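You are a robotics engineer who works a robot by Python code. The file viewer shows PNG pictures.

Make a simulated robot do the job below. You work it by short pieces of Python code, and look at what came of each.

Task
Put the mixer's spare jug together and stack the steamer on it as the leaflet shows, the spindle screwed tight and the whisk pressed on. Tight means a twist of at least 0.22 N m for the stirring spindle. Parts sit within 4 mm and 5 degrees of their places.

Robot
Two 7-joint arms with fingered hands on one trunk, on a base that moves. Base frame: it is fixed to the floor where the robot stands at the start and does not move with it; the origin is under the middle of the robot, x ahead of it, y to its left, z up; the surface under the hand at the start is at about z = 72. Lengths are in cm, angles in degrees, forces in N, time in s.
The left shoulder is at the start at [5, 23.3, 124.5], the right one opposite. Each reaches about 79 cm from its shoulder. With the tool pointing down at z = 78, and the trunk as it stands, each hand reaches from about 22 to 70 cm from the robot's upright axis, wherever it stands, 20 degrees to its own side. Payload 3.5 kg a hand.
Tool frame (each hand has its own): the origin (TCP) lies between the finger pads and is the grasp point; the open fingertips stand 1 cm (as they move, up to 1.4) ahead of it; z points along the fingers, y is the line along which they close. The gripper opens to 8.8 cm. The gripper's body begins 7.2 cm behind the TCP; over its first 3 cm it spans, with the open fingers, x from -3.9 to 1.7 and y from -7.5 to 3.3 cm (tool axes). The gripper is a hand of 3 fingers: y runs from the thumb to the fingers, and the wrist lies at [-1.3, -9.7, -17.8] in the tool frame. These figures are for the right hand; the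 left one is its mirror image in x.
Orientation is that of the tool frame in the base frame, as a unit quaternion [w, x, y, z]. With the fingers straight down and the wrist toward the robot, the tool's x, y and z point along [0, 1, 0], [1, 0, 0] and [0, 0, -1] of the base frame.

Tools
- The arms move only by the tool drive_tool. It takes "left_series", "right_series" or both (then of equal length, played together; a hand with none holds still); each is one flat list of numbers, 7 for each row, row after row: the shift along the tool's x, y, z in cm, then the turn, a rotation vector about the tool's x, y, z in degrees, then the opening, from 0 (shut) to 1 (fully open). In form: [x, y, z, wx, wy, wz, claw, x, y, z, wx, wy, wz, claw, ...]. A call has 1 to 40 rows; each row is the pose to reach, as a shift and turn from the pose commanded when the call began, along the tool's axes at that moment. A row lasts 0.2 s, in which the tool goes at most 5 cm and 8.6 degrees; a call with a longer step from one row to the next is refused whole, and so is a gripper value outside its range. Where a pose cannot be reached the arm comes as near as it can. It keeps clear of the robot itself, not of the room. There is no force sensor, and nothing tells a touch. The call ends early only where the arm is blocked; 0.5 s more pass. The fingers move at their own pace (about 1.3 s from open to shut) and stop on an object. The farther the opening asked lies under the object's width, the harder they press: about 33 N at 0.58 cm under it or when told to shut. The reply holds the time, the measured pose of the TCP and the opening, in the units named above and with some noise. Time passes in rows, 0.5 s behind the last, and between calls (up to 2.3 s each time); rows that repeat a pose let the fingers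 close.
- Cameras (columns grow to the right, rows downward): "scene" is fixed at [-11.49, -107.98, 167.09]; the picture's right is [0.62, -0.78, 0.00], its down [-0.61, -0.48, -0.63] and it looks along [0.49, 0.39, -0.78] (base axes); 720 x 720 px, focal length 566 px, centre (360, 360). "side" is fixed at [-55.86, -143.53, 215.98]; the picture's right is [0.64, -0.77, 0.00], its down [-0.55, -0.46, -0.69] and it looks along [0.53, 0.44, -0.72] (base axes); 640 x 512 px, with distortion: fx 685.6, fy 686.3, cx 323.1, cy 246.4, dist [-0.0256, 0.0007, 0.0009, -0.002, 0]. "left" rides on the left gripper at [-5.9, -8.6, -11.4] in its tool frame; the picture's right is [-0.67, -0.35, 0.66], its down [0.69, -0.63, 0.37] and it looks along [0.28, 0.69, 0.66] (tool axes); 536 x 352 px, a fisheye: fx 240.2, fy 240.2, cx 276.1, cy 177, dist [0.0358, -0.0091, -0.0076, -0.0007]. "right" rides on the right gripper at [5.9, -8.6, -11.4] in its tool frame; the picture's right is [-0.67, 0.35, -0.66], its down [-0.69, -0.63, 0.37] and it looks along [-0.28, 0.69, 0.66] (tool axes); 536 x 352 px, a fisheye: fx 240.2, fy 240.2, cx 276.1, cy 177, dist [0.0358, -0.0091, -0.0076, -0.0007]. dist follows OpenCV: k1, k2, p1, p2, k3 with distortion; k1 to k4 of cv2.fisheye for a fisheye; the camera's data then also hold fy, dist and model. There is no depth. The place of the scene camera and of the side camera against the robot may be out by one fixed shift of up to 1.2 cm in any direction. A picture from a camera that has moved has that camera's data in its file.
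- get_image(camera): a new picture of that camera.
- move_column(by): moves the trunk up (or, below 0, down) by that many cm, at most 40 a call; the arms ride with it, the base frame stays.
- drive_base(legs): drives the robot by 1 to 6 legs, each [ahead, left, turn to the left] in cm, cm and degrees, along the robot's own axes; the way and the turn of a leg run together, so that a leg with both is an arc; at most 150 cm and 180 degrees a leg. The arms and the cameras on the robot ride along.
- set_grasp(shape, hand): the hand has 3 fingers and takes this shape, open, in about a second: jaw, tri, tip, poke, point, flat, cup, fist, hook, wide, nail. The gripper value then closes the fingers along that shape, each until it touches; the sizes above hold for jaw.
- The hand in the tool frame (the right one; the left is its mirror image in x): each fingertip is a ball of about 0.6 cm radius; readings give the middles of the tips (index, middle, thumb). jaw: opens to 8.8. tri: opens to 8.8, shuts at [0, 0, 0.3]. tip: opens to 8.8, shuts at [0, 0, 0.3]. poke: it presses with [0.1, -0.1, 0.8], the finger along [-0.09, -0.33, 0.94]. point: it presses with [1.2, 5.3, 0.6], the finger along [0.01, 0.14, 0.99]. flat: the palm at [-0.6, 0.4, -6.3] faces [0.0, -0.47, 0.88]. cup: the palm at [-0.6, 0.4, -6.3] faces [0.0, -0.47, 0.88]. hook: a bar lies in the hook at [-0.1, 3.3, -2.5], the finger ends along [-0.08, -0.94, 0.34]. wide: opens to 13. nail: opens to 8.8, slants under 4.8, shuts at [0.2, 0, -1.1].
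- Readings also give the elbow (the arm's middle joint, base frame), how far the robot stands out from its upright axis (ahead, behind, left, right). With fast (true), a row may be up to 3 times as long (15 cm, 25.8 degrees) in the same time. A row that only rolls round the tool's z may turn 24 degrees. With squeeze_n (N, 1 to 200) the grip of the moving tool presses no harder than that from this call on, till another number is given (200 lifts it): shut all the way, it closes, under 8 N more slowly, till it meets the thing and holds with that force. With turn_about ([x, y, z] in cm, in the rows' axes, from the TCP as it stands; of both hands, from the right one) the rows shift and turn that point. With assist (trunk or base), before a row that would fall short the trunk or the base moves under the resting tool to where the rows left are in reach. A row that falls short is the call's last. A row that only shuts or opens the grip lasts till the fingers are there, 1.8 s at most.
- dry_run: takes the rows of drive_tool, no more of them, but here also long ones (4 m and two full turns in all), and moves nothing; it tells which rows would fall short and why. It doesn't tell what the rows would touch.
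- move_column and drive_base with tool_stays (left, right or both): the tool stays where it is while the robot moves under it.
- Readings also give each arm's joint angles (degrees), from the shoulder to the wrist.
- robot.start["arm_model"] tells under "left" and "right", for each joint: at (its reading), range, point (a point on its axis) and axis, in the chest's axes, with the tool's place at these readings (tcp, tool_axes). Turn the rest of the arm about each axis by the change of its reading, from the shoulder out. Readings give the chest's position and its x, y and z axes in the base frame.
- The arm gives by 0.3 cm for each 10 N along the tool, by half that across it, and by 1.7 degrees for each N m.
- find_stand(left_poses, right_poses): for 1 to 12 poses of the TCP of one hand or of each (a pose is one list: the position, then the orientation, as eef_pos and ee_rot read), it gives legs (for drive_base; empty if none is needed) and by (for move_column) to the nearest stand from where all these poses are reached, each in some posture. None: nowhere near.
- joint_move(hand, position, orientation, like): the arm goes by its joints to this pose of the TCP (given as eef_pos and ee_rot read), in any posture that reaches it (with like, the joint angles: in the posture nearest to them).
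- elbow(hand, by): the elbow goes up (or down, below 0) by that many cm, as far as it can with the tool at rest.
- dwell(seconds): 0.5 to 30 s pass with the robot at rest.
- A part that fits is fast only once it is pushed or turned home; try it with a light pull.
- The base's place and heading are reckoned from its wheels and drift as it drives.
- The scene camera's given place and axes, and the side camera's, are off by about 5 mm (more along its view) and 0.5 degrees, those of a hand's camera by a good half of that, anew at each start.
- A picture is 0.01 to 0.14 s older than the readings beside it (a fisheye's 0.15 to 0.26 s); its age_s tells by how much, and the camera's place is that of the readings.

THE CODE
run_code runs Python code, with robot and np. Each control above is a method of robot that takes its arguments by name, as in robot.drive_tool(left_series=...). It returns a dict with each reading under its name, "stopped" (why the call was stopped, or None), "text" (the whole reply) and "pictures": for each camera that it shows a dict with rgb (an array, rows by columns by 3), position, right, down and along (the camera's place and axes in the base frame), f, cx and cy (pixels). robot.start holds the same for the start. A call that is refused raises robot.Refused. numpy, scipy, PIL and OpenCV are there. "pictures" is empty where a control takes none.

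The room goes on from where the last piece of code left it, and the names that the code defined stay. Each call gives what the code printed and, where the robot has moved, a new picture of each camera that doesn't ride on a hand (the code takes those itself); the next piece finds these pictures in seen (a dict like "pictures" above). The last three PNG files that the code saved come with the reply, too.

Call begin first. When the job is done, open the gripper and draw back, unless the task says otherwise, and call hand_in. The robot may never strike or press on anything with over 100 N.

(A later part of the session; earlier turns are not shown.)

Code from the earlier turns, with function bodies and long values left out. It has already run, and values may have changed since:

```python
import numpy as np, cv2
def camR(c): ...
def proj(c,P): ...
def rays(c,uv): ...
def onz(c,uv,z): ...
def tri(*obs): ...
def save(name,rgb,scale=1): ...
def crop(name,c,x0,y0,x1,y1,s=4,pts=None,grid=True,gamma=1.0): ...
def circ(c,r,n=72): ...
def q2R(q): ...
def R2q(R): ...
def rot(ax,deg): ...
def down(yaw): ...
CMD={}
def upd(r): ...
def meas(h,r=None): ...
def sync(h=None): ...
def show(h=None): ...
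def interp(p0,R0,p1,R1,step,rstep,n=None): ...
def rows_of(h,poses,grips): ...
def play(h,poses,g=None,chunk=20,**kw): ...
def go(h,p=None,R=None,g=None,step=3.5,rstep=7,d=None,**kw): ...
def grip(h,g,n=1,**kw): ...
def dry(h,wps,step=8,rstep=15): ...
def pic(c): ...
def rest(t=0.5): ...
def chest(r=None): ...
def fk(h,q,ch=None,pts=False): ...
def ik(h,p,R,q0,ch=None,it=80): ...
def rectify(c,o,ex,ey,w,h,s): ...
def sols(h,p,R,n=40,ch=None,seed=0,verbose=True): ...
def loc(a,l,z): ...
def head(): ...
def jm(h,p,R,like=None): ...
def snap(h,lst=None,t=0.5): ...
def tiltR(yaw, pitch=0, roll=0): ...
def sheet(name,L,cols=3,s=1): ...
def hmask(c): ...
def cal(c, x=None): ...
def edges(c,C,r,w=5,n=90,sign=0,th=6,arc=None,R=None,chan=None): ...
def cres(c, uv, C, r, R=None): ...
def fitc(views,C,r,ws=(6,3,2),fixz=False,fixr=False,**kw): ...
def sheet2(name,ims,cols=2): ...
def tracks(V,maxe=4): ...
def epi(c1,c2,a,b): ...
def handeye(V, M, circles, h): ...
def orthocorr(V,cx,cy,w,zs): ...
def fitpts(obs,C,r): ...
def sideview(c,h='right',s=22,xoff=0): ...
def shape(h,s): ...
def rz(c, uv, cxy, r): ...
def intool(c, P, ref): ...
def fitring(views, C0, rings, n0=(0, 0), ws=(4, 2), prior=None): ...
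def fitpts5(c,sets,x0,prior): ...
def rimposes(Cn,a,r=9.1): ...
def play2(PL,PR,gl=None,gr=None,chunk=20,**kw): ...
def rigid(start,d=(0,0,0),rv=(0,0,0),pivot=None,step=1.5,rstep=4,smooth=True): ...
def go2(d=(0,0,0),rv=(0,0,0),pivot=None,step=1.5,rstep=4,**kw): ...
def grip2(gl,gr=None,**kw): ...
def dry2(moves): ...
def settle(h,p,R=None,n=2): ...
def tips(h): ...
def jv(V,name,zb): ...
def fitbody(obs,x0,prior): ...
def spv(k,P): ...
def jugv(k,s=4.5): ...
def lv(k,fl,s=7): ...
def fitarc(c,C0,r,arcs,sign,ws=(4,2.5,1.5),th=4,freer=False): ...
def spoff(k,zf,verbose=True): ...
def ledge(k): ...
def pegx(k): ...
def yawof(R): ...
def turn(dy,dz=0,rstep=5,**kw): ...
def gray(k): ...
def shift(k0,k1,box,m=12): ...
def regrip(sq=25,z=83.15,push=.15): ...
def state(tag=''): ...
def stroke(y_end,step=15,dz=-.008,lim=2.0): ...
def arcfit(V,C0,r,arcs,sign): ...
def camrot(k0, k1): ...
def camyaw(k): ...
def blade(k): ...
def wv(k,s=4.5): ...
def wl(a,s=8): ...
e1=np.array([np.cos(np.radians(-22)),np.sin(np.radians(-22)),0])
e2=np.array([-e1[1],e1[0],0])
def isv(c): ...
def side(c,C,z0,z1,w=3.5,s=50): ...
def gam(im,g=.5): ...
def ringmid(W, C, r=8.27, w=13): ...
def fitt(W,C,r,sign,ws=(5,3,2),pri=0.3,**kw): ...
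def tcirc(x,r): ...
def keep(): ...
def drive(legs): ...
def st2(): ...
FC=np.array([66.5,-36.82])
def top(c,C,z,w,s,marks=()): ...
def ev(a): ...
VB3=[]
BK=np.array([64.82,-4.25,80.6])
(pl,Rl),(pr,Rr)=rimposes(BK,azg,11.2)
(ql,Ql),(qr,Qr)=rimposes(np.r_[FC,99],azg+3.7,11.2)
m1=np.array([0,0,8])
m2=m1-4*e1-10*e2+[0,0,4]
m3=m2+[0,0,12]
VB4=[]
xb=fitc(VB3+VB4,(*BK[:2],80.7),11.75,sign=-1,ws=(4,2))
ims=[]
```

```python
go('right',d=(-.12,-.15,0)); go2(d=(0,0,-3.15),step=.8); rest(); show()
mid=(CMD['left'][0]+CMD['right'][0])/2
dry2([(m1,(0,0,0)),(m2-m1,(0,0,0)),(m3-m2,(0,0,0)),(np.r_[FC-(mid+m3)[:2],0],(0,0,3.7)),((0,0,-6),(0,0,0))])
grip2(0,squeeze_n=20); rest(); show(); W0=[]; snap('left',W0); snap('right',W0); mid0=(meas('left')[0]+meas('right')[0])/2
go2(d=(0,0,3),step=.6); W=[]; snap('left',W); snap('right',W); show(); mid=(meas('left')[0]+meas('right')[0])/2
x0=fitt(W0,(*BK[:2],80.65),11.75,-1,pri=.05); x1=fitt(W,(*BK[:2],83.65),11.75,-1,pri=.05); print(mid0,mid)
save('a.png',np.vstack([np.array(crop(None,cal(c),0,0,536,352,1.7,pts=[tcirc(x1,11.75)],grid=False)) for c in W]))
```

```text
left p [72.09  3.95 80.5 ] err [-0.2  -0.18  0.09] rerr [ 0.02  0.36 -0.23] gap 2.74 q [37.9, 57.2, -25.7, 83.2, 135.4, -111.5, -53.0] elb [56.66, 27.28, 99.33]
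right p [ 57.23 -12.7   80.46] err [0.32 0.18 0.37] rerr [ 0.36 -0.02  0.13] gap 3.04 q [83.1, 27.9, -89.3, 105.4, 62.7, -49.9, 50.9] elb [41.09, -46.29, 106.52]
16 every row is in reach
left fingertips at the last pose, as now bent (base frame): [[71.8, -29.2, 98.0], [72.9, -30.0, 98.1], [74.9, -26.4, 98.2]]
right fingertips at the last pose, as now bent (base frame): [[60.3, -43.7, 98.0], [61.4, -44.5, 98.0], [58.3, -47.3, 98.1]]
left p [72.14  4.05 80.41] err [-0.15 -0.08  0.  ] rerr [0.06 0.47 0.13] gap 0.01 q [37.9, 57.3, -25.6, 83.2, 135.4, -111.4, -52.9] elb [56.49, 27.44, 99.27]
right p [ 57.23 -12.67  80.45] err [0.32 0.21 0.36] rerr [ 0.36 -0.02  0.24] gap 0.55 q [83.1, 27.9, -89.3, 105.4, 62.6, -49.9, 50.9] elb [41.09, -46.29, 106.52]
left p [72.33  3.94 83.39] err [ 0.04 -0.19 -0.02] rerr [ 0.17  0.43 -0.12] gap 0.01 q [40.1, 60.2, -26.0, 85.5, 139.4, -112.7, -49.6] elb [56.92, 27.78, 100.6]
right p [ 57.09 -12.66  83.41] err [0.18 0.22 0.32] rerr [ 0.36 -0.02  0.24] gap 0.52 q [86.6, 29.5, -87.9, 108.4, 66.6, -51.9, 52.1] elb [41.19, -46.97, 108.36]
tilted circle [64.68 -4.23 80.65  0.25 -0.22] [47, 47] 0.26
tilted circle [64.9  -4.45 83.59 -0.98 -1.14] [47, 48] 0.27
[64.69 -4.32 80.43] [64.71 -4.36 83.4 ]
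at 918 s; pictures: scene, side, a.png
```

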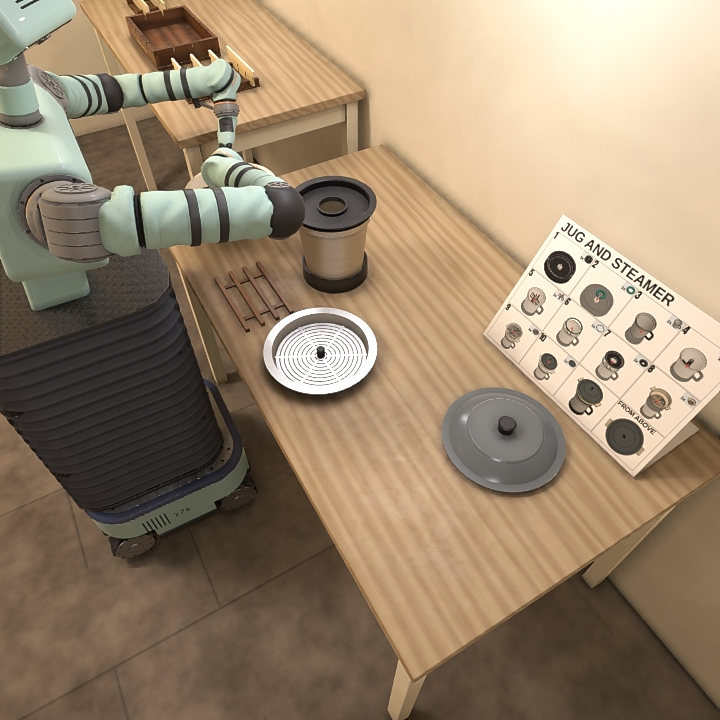

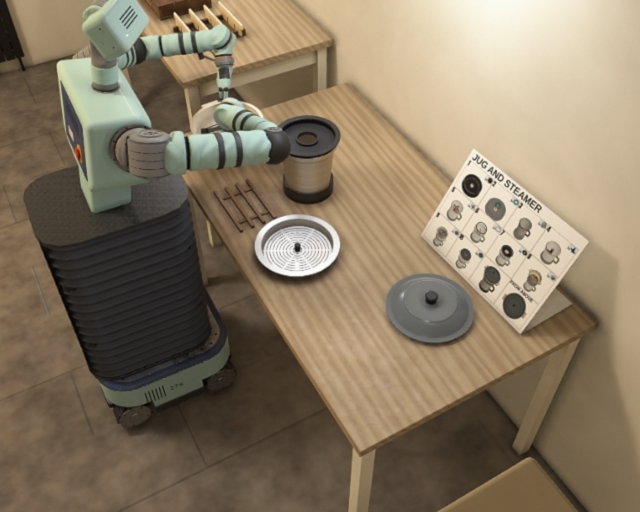

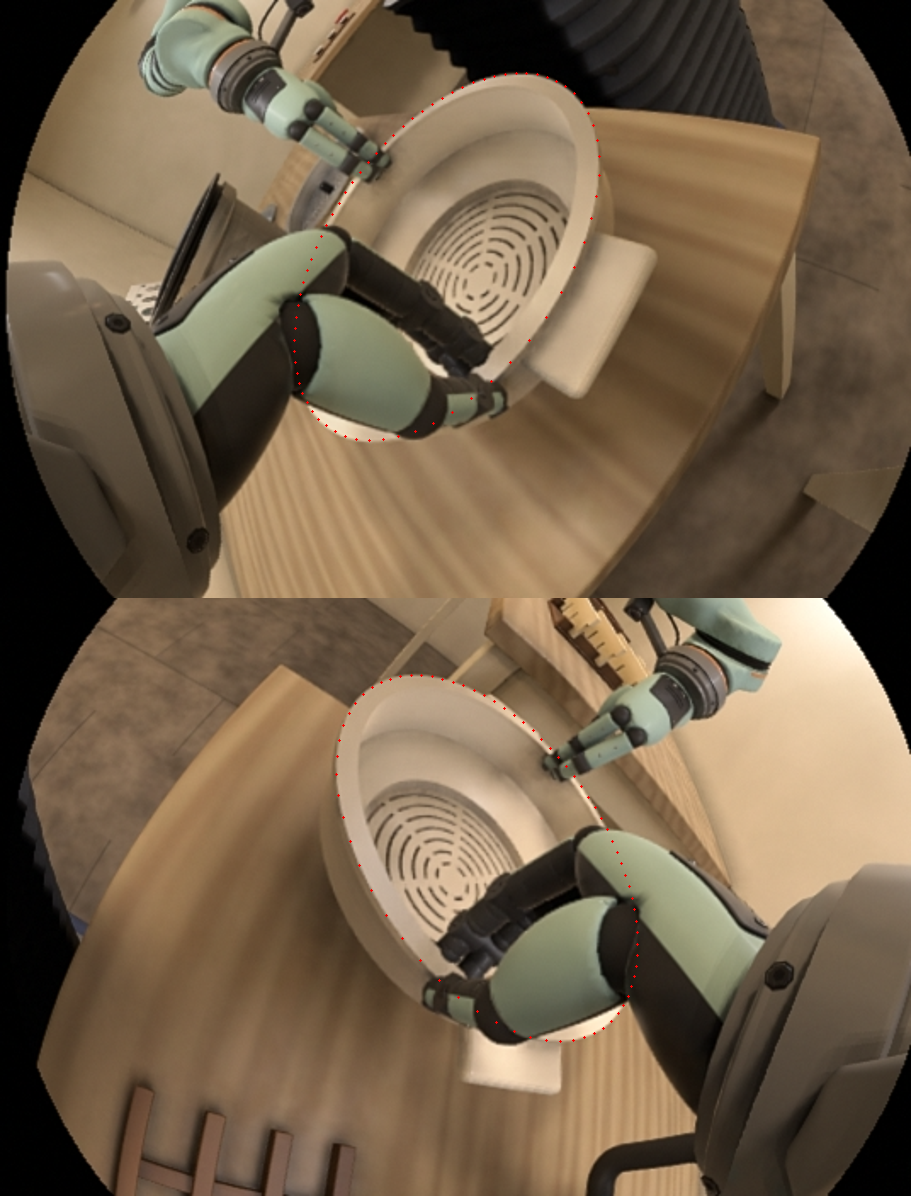

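```python
go2(d=m1-[0,0,3],step=1.5); go2(d=m2-m1,step=1.5); go2(d=m3-m2,step=1.5)
mid=(meas('left')[0]+meas('right')[0])/2; print(mid); show()
W=[]; snap('left',W); snap('right',W); x1=fitt(W,mid+[0,0,.2],11.75,-1,pri=.05)
d=np.r_[FC-mid[:2],0]
dry2([(d,(0,0,3.7)),((0,0,-6),(0,0,0))])
save('a.png',np.vstack([np.array(crop(None,cal(c),0,0,536,352,1.5,pts=[tcirc(x1,11.75),circ((*FC,92.6),9.8)],grid=False)) for c in W]))
```

```text
[ 57.2  -12.23 104.55]
left p [ 64.69  -3.92 104.7 ] err [-0.15 -0.28  0.29] rerr [0.17 0.43 0.02] gap 0.01 q [65.2, 70.6, -31.0, 106.4, 159.3, -112.1, -17.2] elb [60.86, 26.66, 111.85]
right p [ 49.72 -20.54 104.4 ] err [0.27 0.11 0.31] rerr [ 0.36 -0.02  0.13] gap 0.51 q [110.1, 60.5, -77.1, 132.5, 105.7, -56.8, 45.8] elb [31.89, -54.76, 125.41]
tilted circle [ 57.33 -12.33 104.72  -0.58  -1.3 ] [47, 49] 0.23
8 every row is in reach
left fingertips at the last pose, as now bent (base frame): [[72.8, -28.1, 98.0], [73.7, -28.8, 98.1], [74.2, -27.3, 98.1]]
right fingertips at the last pose, as now bent (base frame): [[59.6, -44.5, 98.0], [60.7, -45.4, 98.0], [59.2, -46.2, 98.1]]
at 924 s; pictures: scene, side, a.png
```

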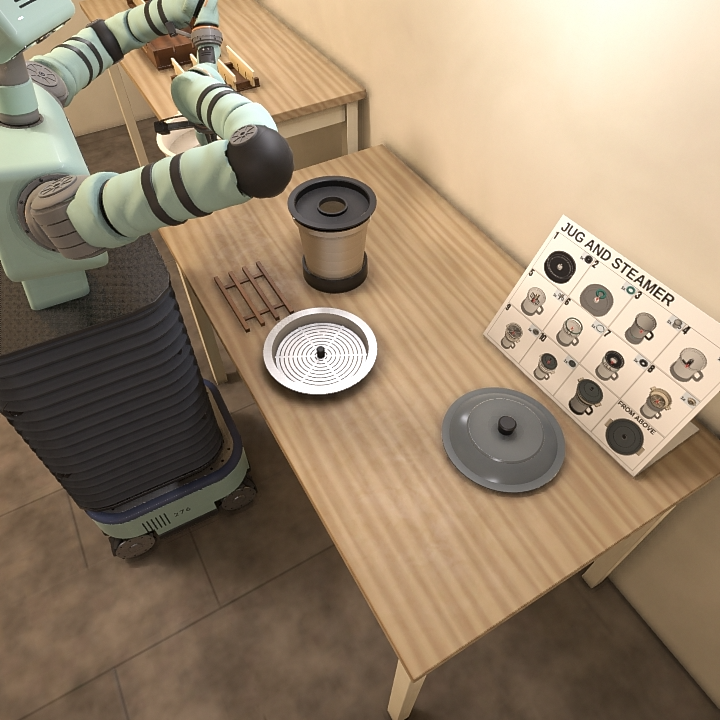

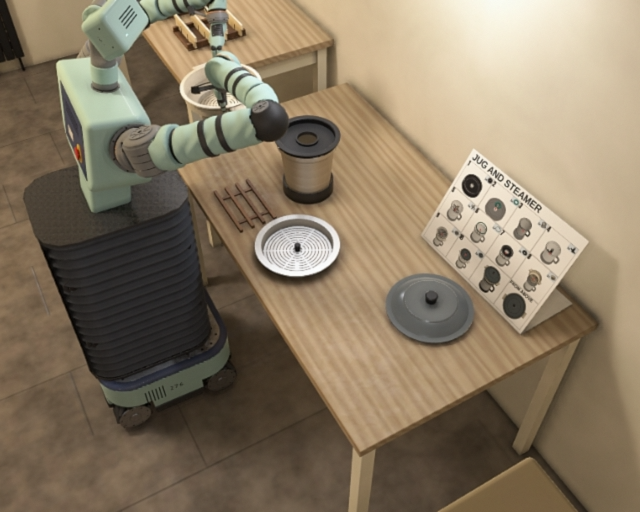

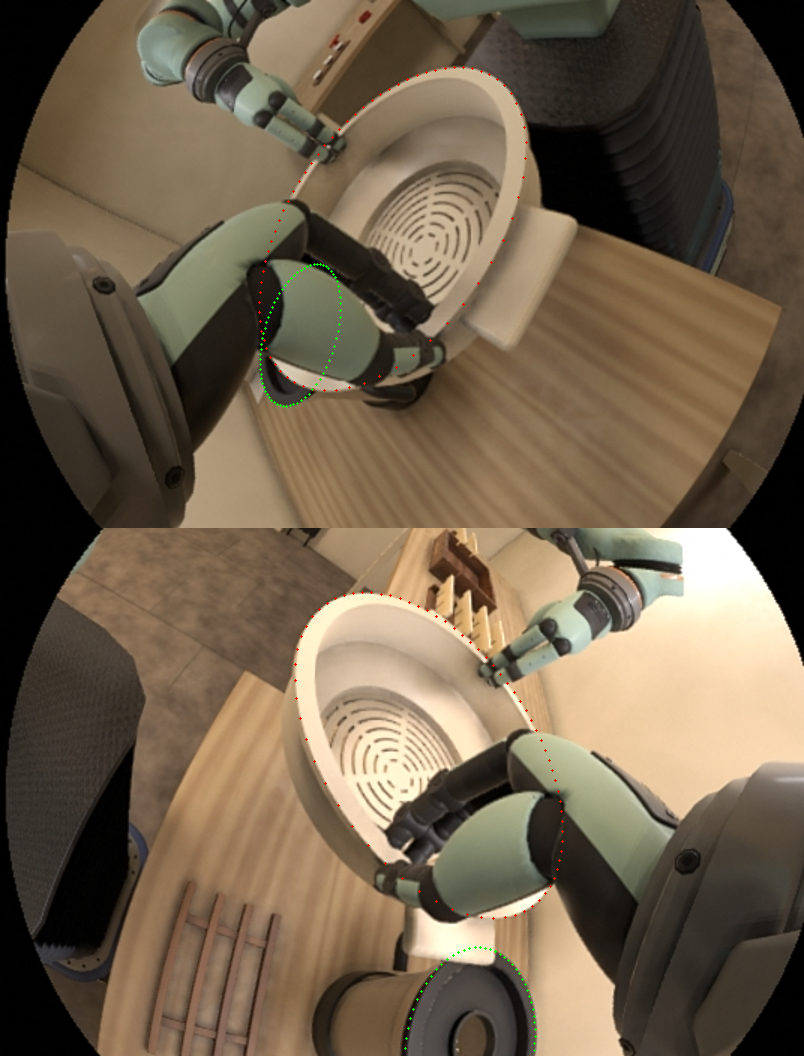

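```python
go2(d=d+[-.1,.1,0],rv=(0.5,1.0,3.7),step=1.5); go2(d=(0,0,-2),step=1)
W=[]; snap('left',W); snap('right',W); show(); mid=(meas('left')[0]+meas('right')[0])/2; print(mid)
x1=fitt(W,mid+[0,0,.2],11.75,-1,pri=.05)
xl=fitc(W,(*FC,92.55),9.8,sign=1,fixr=True,fixz=True,ws=(3,2))
save('a.png',np.vstack([np.array(crop(None,cal(c),0,0,536,352,1.8,pts=[tcirc(x1,11.75),circ((*FC,92.6),9.8),circ((*FC,76.1),7.85)],grid=False)) for c in W]))
save('b.png',np.hstack([top(c,x1,x1[2]-.6,16,22,(65,75,85,245,255,265)) for c in W]))
```

```text
left p [ 73.43 -28.25 102.42] err [-0.04 -0.59  0.06] rerr [ 0.05  0.49 -0.26] gap 0.01 q [93.9, 24.2, -44.4, 41.3, 139.9, -114.8, -28.9] elb [62.44, 0.21, 114.13]
right p [ 59.3  -45.84 102.34] err [ 0.09 -0.22  0.2 ] rerr [0.3  0.17 0.2 ] gap 0.5 q [89.9, 71.7, -69.6, 91.2, 143.2, -75.0, -19.7] elb [25.97, -59.17, 118.59]
[ 66.37 -37.05 102.38]
tilted circle [ 66.49 -37.03 102.45  -0.03  -0.24] [47, 49] 0.19
circle [ 66.49 -36.74  92.55   9.8 ] n [31, 40] med 0.86
at 930 s; pictures: scene, side, a.png, b.png
```

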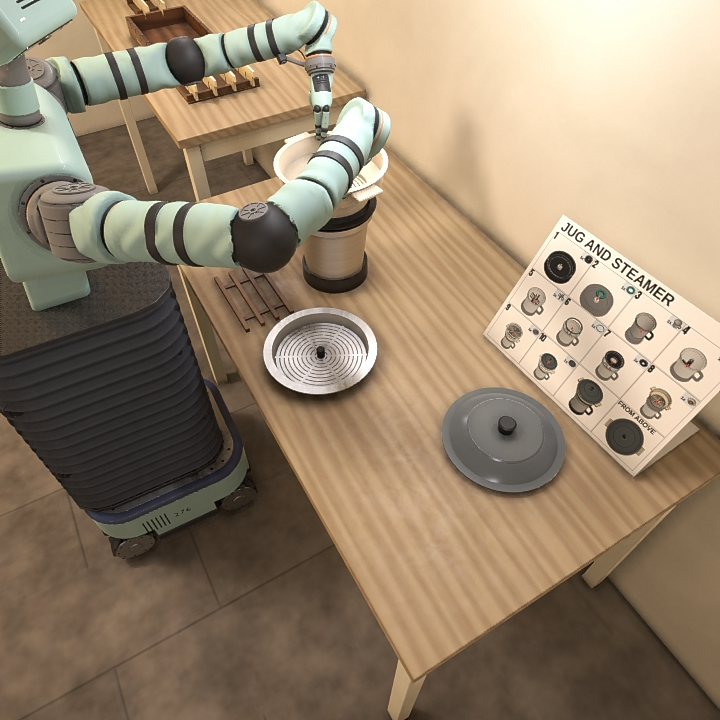

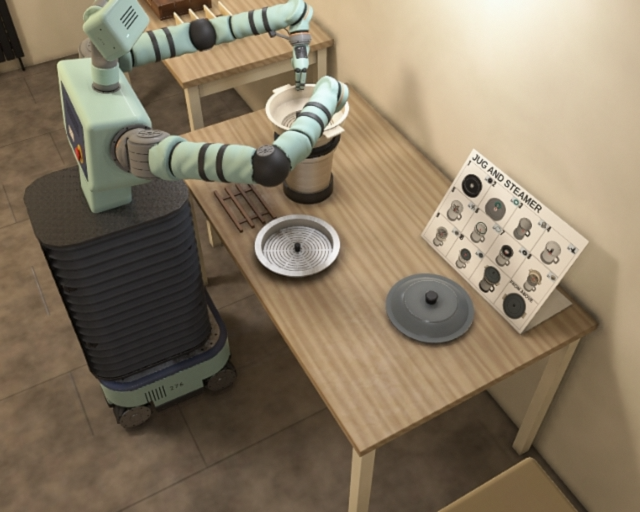

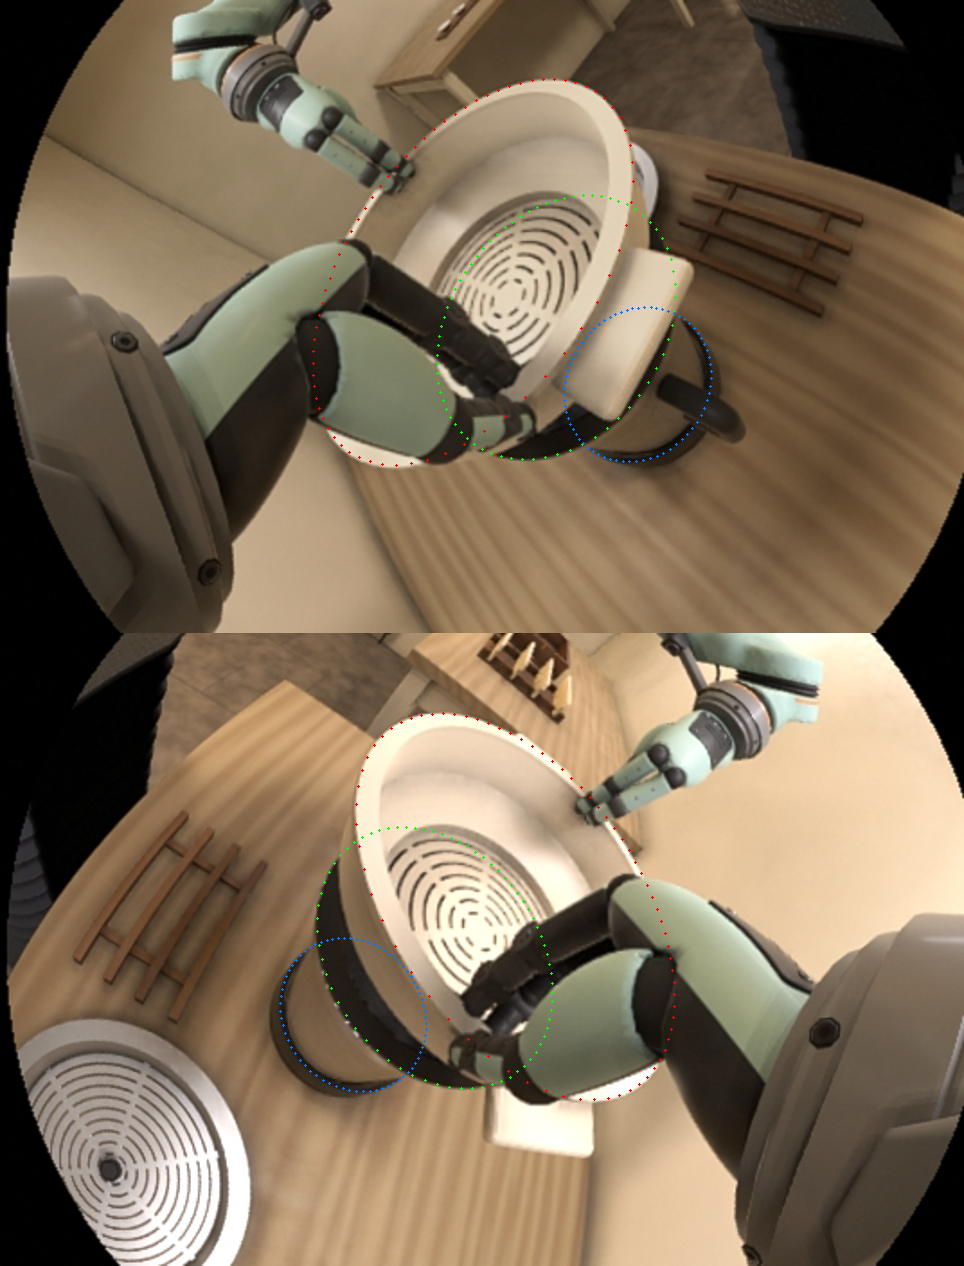

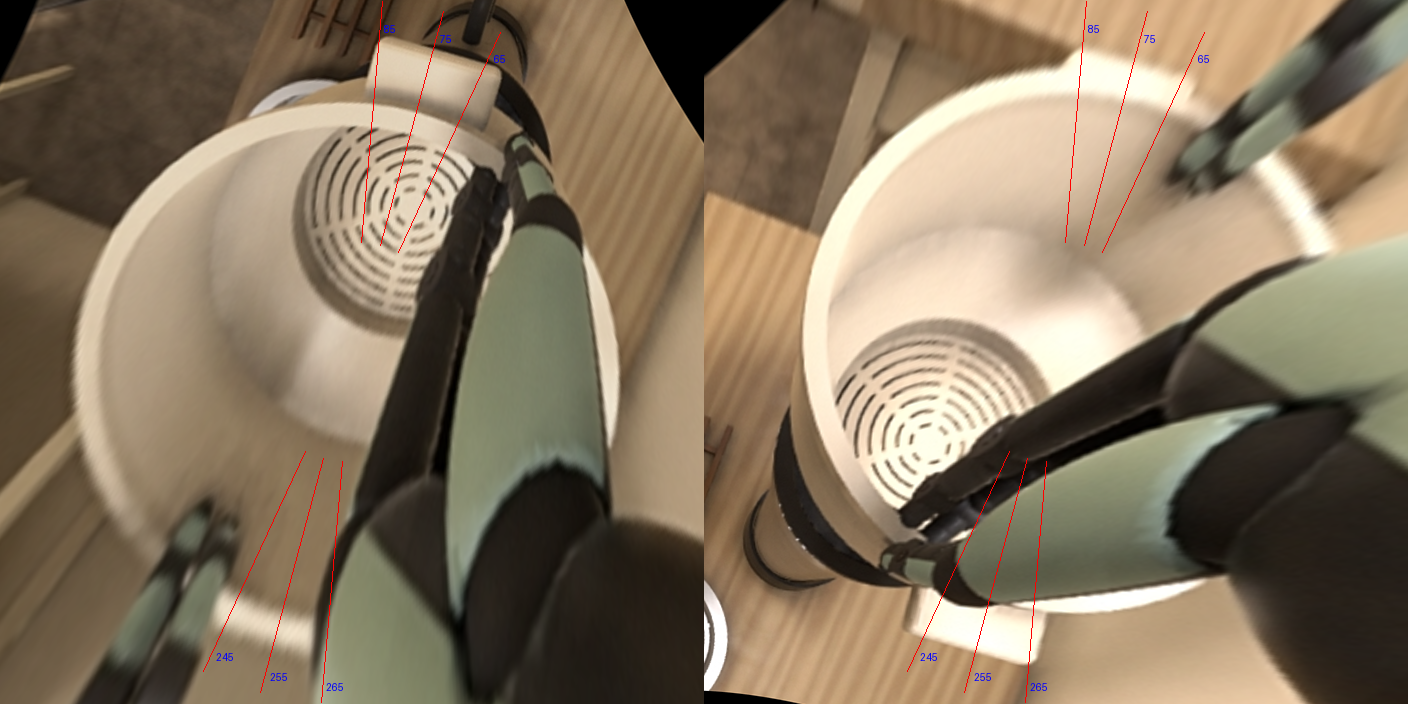

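```python
go2(d=(0.02,0.24,-0.8),step=1); rest(); st2()
e0=np.mean([(meas(h)[0]-CMD[h][0])[2] for h in CMD])
for dz in [-.4,-.3,-.3,-.3,-.3,-.3,-.25,-.2,-.2,-.2]:
    go2(d=(0,0,dz)); rest(); st2()
    e=np.mean([(meas(h)[0]-CMD[h][0])[2] for h in CMD])
    if e>e0+0.2: break
W=[]; snap('left',W); snap('right',W); mid=(meas('left')[0]+meas('right')[0])/2
x1=fitt(W,mid+[0,0,.2],11.75,-1,pri=.05)
save('a.png',np.vstack([np.array(crop(None,cal(c),0,0,536,352,1.8,pts=[tcirc(x1,11.75),circ((*FC,92.6),9.8)],grid=False)) for c in W]))
```

```text
[(np.float64(101.56), [0.04, -0.57, 0.04]), (np.float64(101.34), [0.15, -0.26, 0.12])] mid [ 66.46 -36.82 101.53]
[(np.float64(101.16), [0.13, -0.48, 0.14]), (np.float64(100.94), [0.13, -0.14, 0.23])] mid [ 66.49 -36.71 101.24]
[(np.float64(100.86), [0.04, -0.51, 0.07]), (np.float64(100.64), [0.2, -0.16, 0.08])] mid [ 66.48 -36.74 100.82]
[(np.float64(100.56), [0.12, -0.45, 0.12]), (np.float64(100.34), [0.11, -0.13, 0.23])] mid [ 66.47 -36.69 100.62]
[(np.float64(100.26), [-0.07, -0.45, 0.11]), (np.float64(100.04), [0.13, 0.0, 0.18])] mid [ 66.39 -36.62 100.3 ]
[(np.float64(99.96), [-0.05, -0.45, 0.09]), (np.float64(99.74), [0.31, -0.21, 0.13])] mid [ 66.49 -36.73  99.96]
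[(np.float64(99.66), [-0.07, -0.39, -0.02]), (np.float64(99.44), [0.14, -0.2, 0.18])] mid [ 66.4  -36.7   99.63]
[(np.float64(99.41), [0.02, -0.51, 0.0]), (np.float64(99.19), [0.3, -0.12, 0.29])] mid [ 66.52 -36.72  99.44]
[(np.float64(99.21), [0.03, -0.53, 0.19]), (np.float64(98.99), [0.12, -0.04, 0.23])] mid [ 66.44 -36.68  99.31]
[(np.float64(99.01), [-0.02, -0.48, 0.37]), (np.float64(98.79), [0.05, -0.03, 0.4])] mid [ 66.38 -36.66  99.28]
tilted circle [ 66.64 -36.63  99.5    0.17  -0.2 ] [46, 47] 0.19
at 942 s; pictures: scene, side, a.png
```

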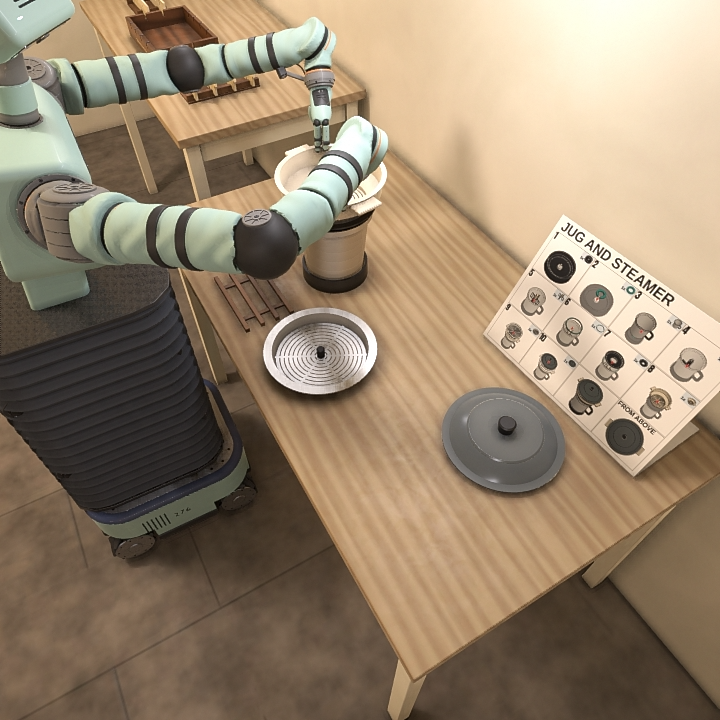

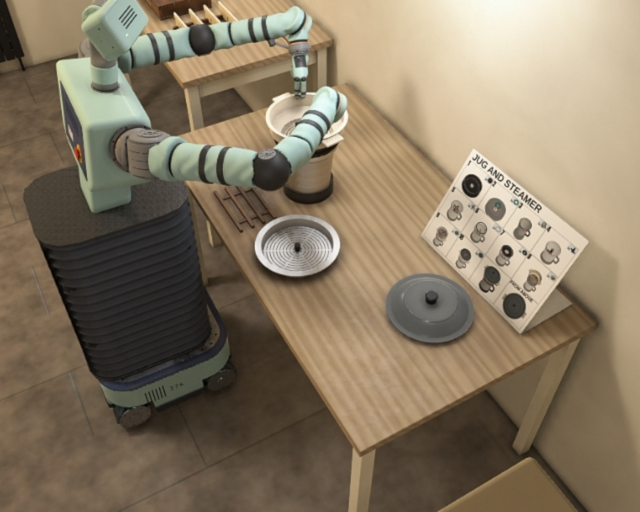

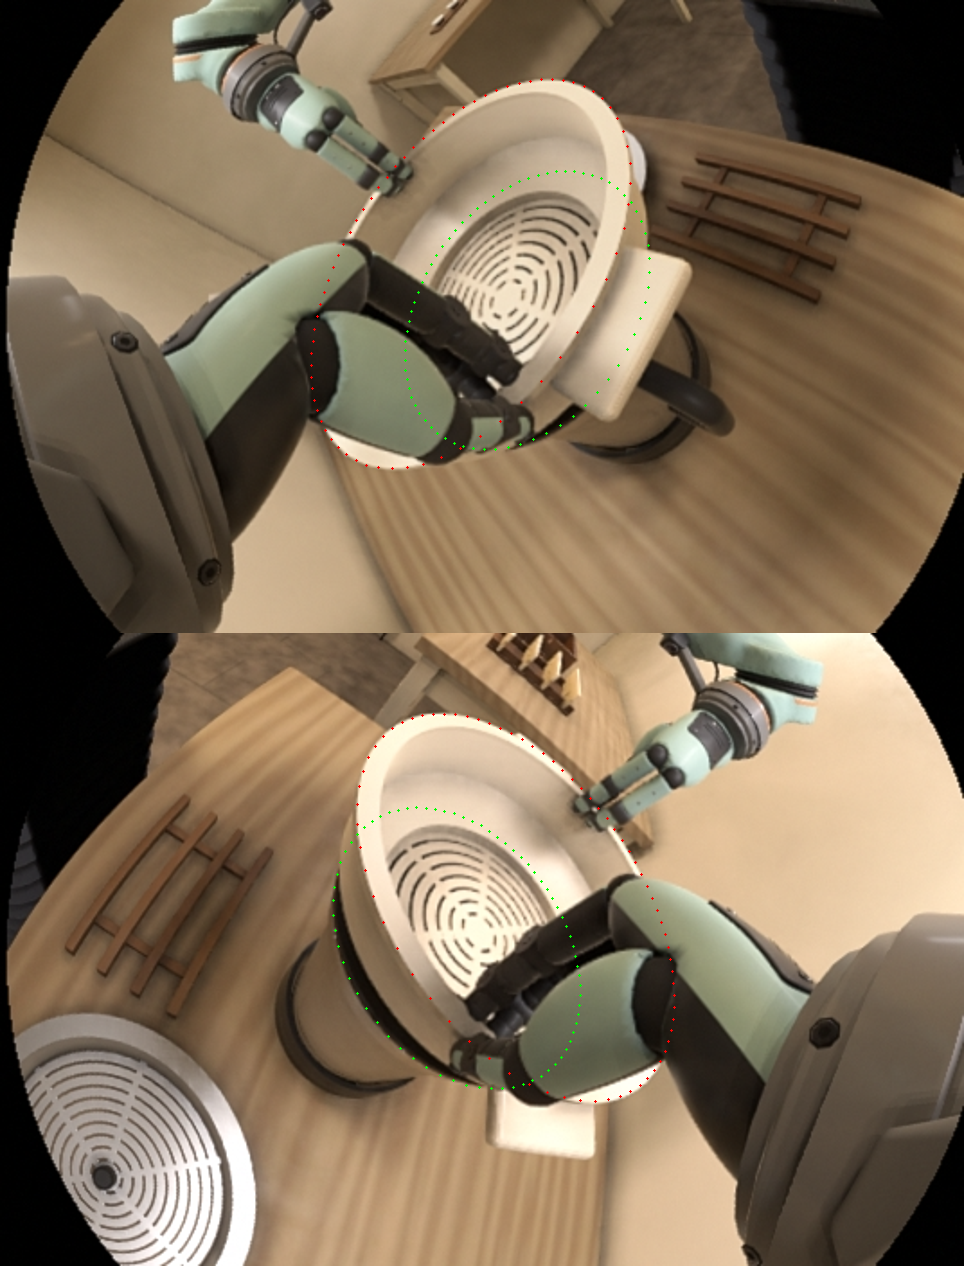

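```python
go2(d=(-.03,-.1,.22)); rest(); st2(); grip2(.33); rest(); go2(d=(0,0,4),step=1); VB5=[]; snap('left',VB5); snap('right',VB5)
go2(d=(0,0,3)-3*e1,step=1.5); snap('left',VB5); snap('right',VB5); show()
x1=fitt(VB5,(*FC,99.5),11.75,-1,pri=.05)
save('a.png',np.vstack([np.hstack([np.array(crop(None,cal(c),0,0,536,352,1.5,pts=[tcirc(x1,11.75)],grid=False)) for c in VB5[i:i+2]]) for i in (0,2)]))
```

```text
[(np.float64(99.23), [-0.05, -0.39, 0.22]), (np.float64(99.01), [0.23, -0.11, 0.33])] mid [ 66.42 -36.75  99.4 ]
left p [ 70.73 -26.41 106.26] err [ 0.05 -0.02  0.03] rerr [ 0.02  0.38 -0.16] gap 2.9 q [92.4, 30.9, -43.6, 57.3, 143.5, -115.6, -17.7] elb [63.63, 3.5, 114.47]
right p [ 56.59 -44.26 106.08] err [0.17 0.1  0.07] rerr [0.3  0.17 0.09] gap 2.87 q [93.1, 76.4, -68.3, 98.3, 145.2, -76.6, -13.8] elb [23.65, -59.63, 120.74]
tilted circle [ 66.54 -36.8   99.48   0.09  -0.14] [48, 49, 45, 44] 0.44
at 950 s; pictures: scene, side, a.png
```

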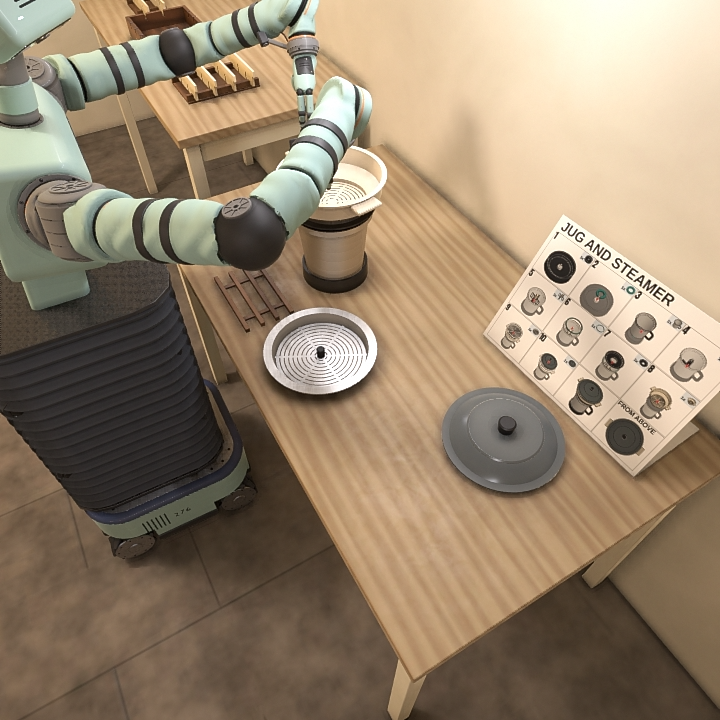

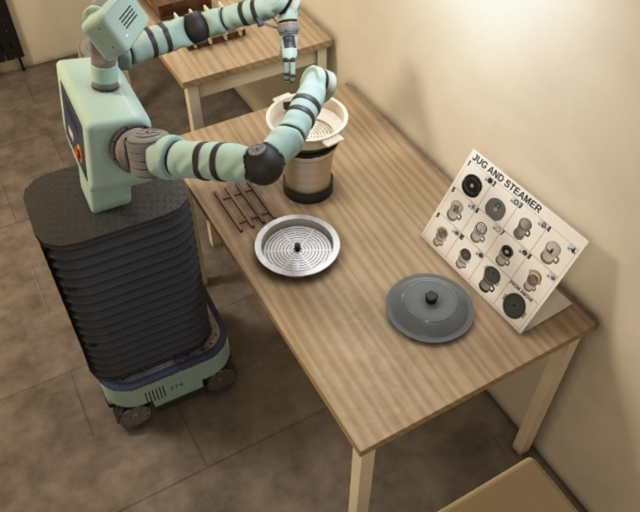

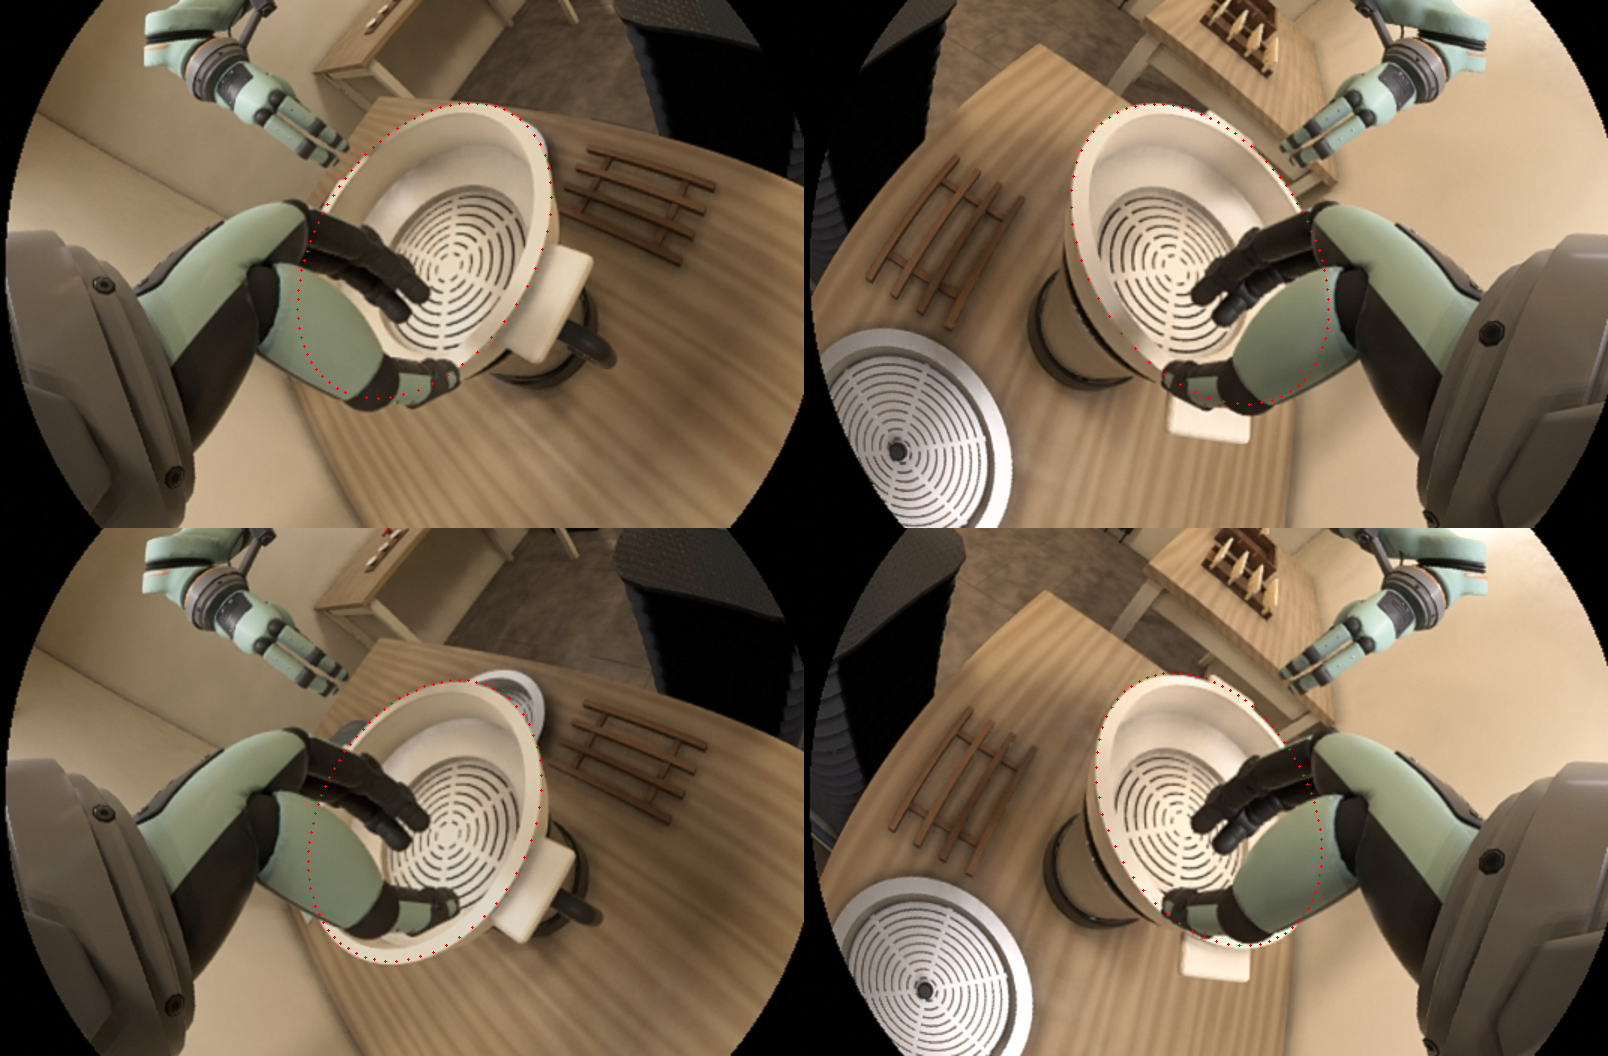

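```python
FC=np.array([66.53,-36.8])
go('left',np.r_[FC,106]+20*e2-3*e1,down(-108))
TR=np.array([43.7,-51.9,74.2])
dry('right',[((50,-52,104),down(40)),(TR+[0,0,16],down(20)),(TR,down(20)),(TR+[0,0,15],down(20)),(TR+[0,0,31],down(20)),(np.r_[FC,105],down(20)),(np.r_[FC,99],down(20))],step=5)
go('right',(50,-52,104),down(40)); VT=[]; go('right',TR+[3,-3,18],down(25)); snap('right',VT)
go('right',TR+[0,0,10],down(20),g=.45); snap('right',VT); go('right',TR+[0,0,4],down(20)); snap('right',VT)
xt=fitc(VT,(43.7,-51.9,74.8),12.12,sign=-1,ws=(8,4,2)); xk=fitc(VT,(*xt[:2],74.76),0.9,sign=1,ws=(4,2),n=30)
save('a.png',np.vstack([np.array(crop(None,cal(c),0,0,536,352,1.7,pts=[circ(xt[:3],xt[3]),circ(xk[:3],xk[3],20)],grid=False)) for c in VT[1:]]))
save('b.png',np.hstack([side(c,xt,71,77,w=3,s=70) for c in VT]))
```

```text
26 rows: every row is in reach
right fingertips at the last pose, as now bent (base frame): [[68.4, -35.3, 98.9], [68.9, -36.7, 98.8], [64.7, -37.4, 99.0]]
circle [ 43.51 -51.83  75.01  12.03] n [77, 54, 50] med 0.29
circle [ 43.5  -51.78  74.46   0.94] n [30, 25, 24] med 0.37
at 958 s; pictures: scene, side, a.png, b.png
```

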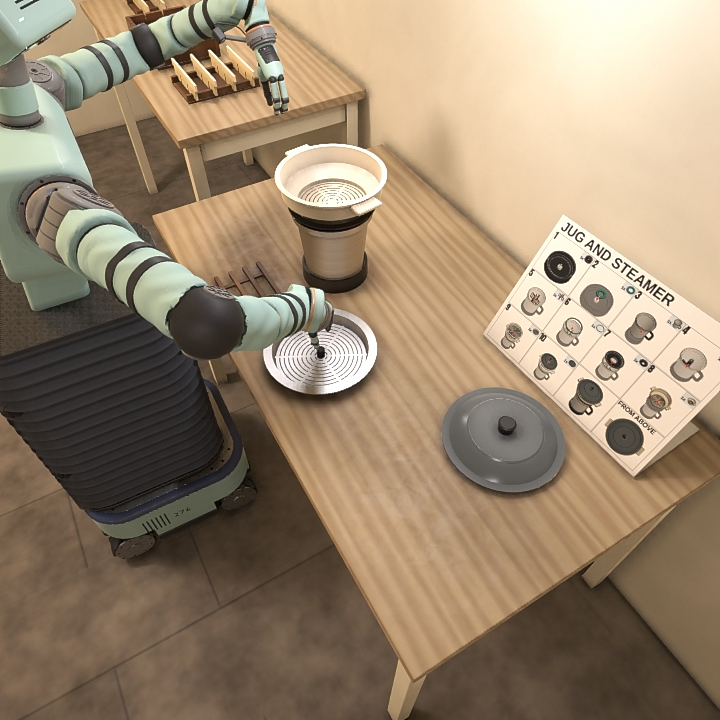

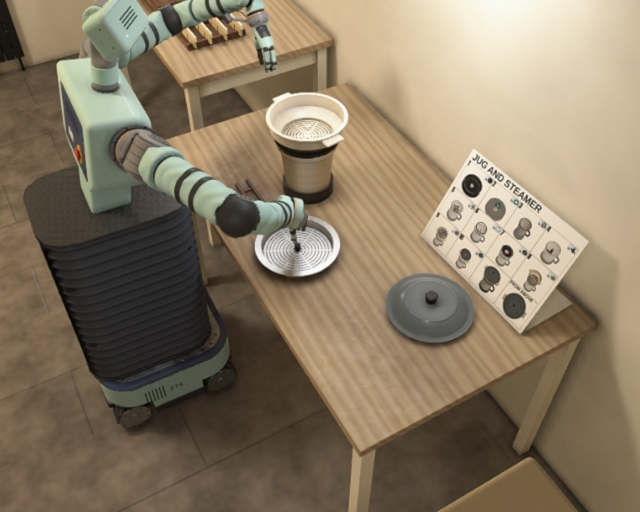

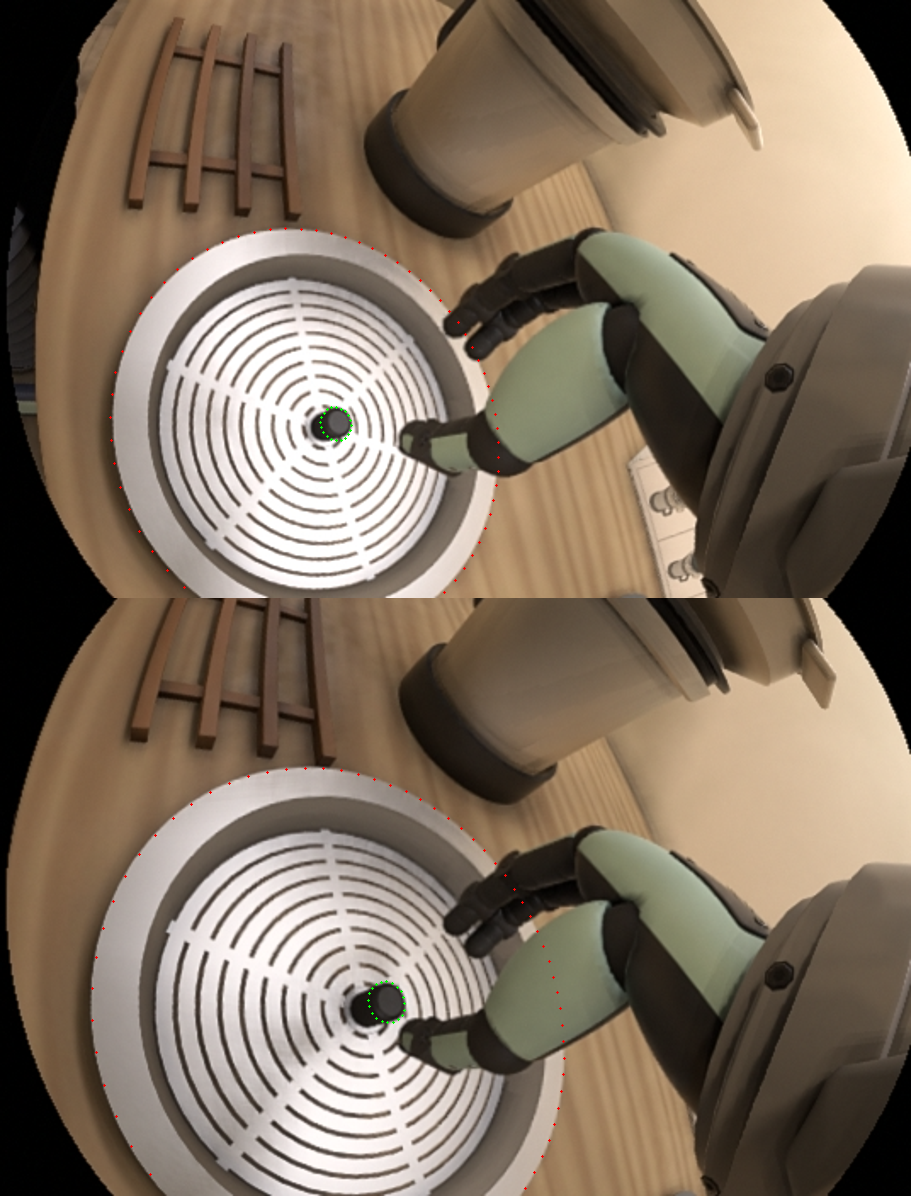

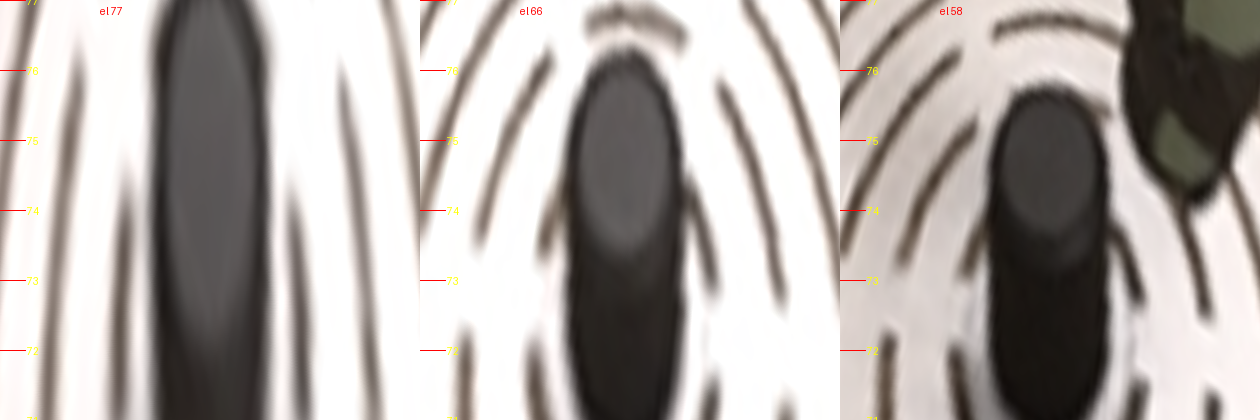

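```python
TR=np.array([43.5,-51.8,74.0])
go('right',TR+[0,0,2],down(20)); settle('right',TR+[0,0,2],down(20)); go('right',d=(0,0,-2),step=.7); rest(); show('right')
grip('right',0,squeeze_n=26); t0=snap('right'); show('right'); print(tips('right'))
go('right',d=(0,0,2.5),step=.6); t1=snap('right'); show('right')
x0=fitt([t0],(43.5,-51.8,74.9),12.08,-1,pri=.05); x1=fitt([t1],(43.5,-51.8,77.4),12.08,-1,pri=.05,ws=(10,5,2))
save('a.png',np.vstack([np.array(crop(None,cal(c),0,0,536,352,1.7,pts=[tcirc(x,12.08)],grid=False)) for c,x in [(t0,x0),(t1,x1)]]))
```

```text
right p [ 43.39 -51.62  73.94] err [0.26 0.29 0.13] rerr [ 0.25 -0.04 -0.24] gap 3.8 q [50.3, 85.0, -82.3, 111.6, 66.2, -15.3, 13.4] elb [13.5, -61.53, 110.97]
right p [ 43.54 -51.76  73.95] err [0.41 0.15 0.14] rerr [ 0.25 -0.04 -0.24] gap 0.96 q [50.4, 85.1, -82.4, 111.5, 66.4, -15.1, 13.1] elb [13.58, -61.54, 111.01]
[[ 44.06 -50.75  73.57]
 [ 44.72 -52.12  73.65]
 [ 42.32 -52.15  73.78]]
right p [ 43.49 -51.85  76.61] err [0.36 0.06 0.3 ] rerr [ 0.25 -0.04 -0.24] gap 0.0 q [53.6, 88.6, -83.1, 115.2, 70.6, -17.0, 12.1] elb [13.35, -61.57, 113.22]
tilted circle [ 43.44 -51.88  74.87   0.12   0.24] [52] 0.06
tilted circle [ 44.68 -51.25  77.14  -2.37   6.4 ] [40] 0.33
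at 967 s; pictures: scene, side, a.png
```

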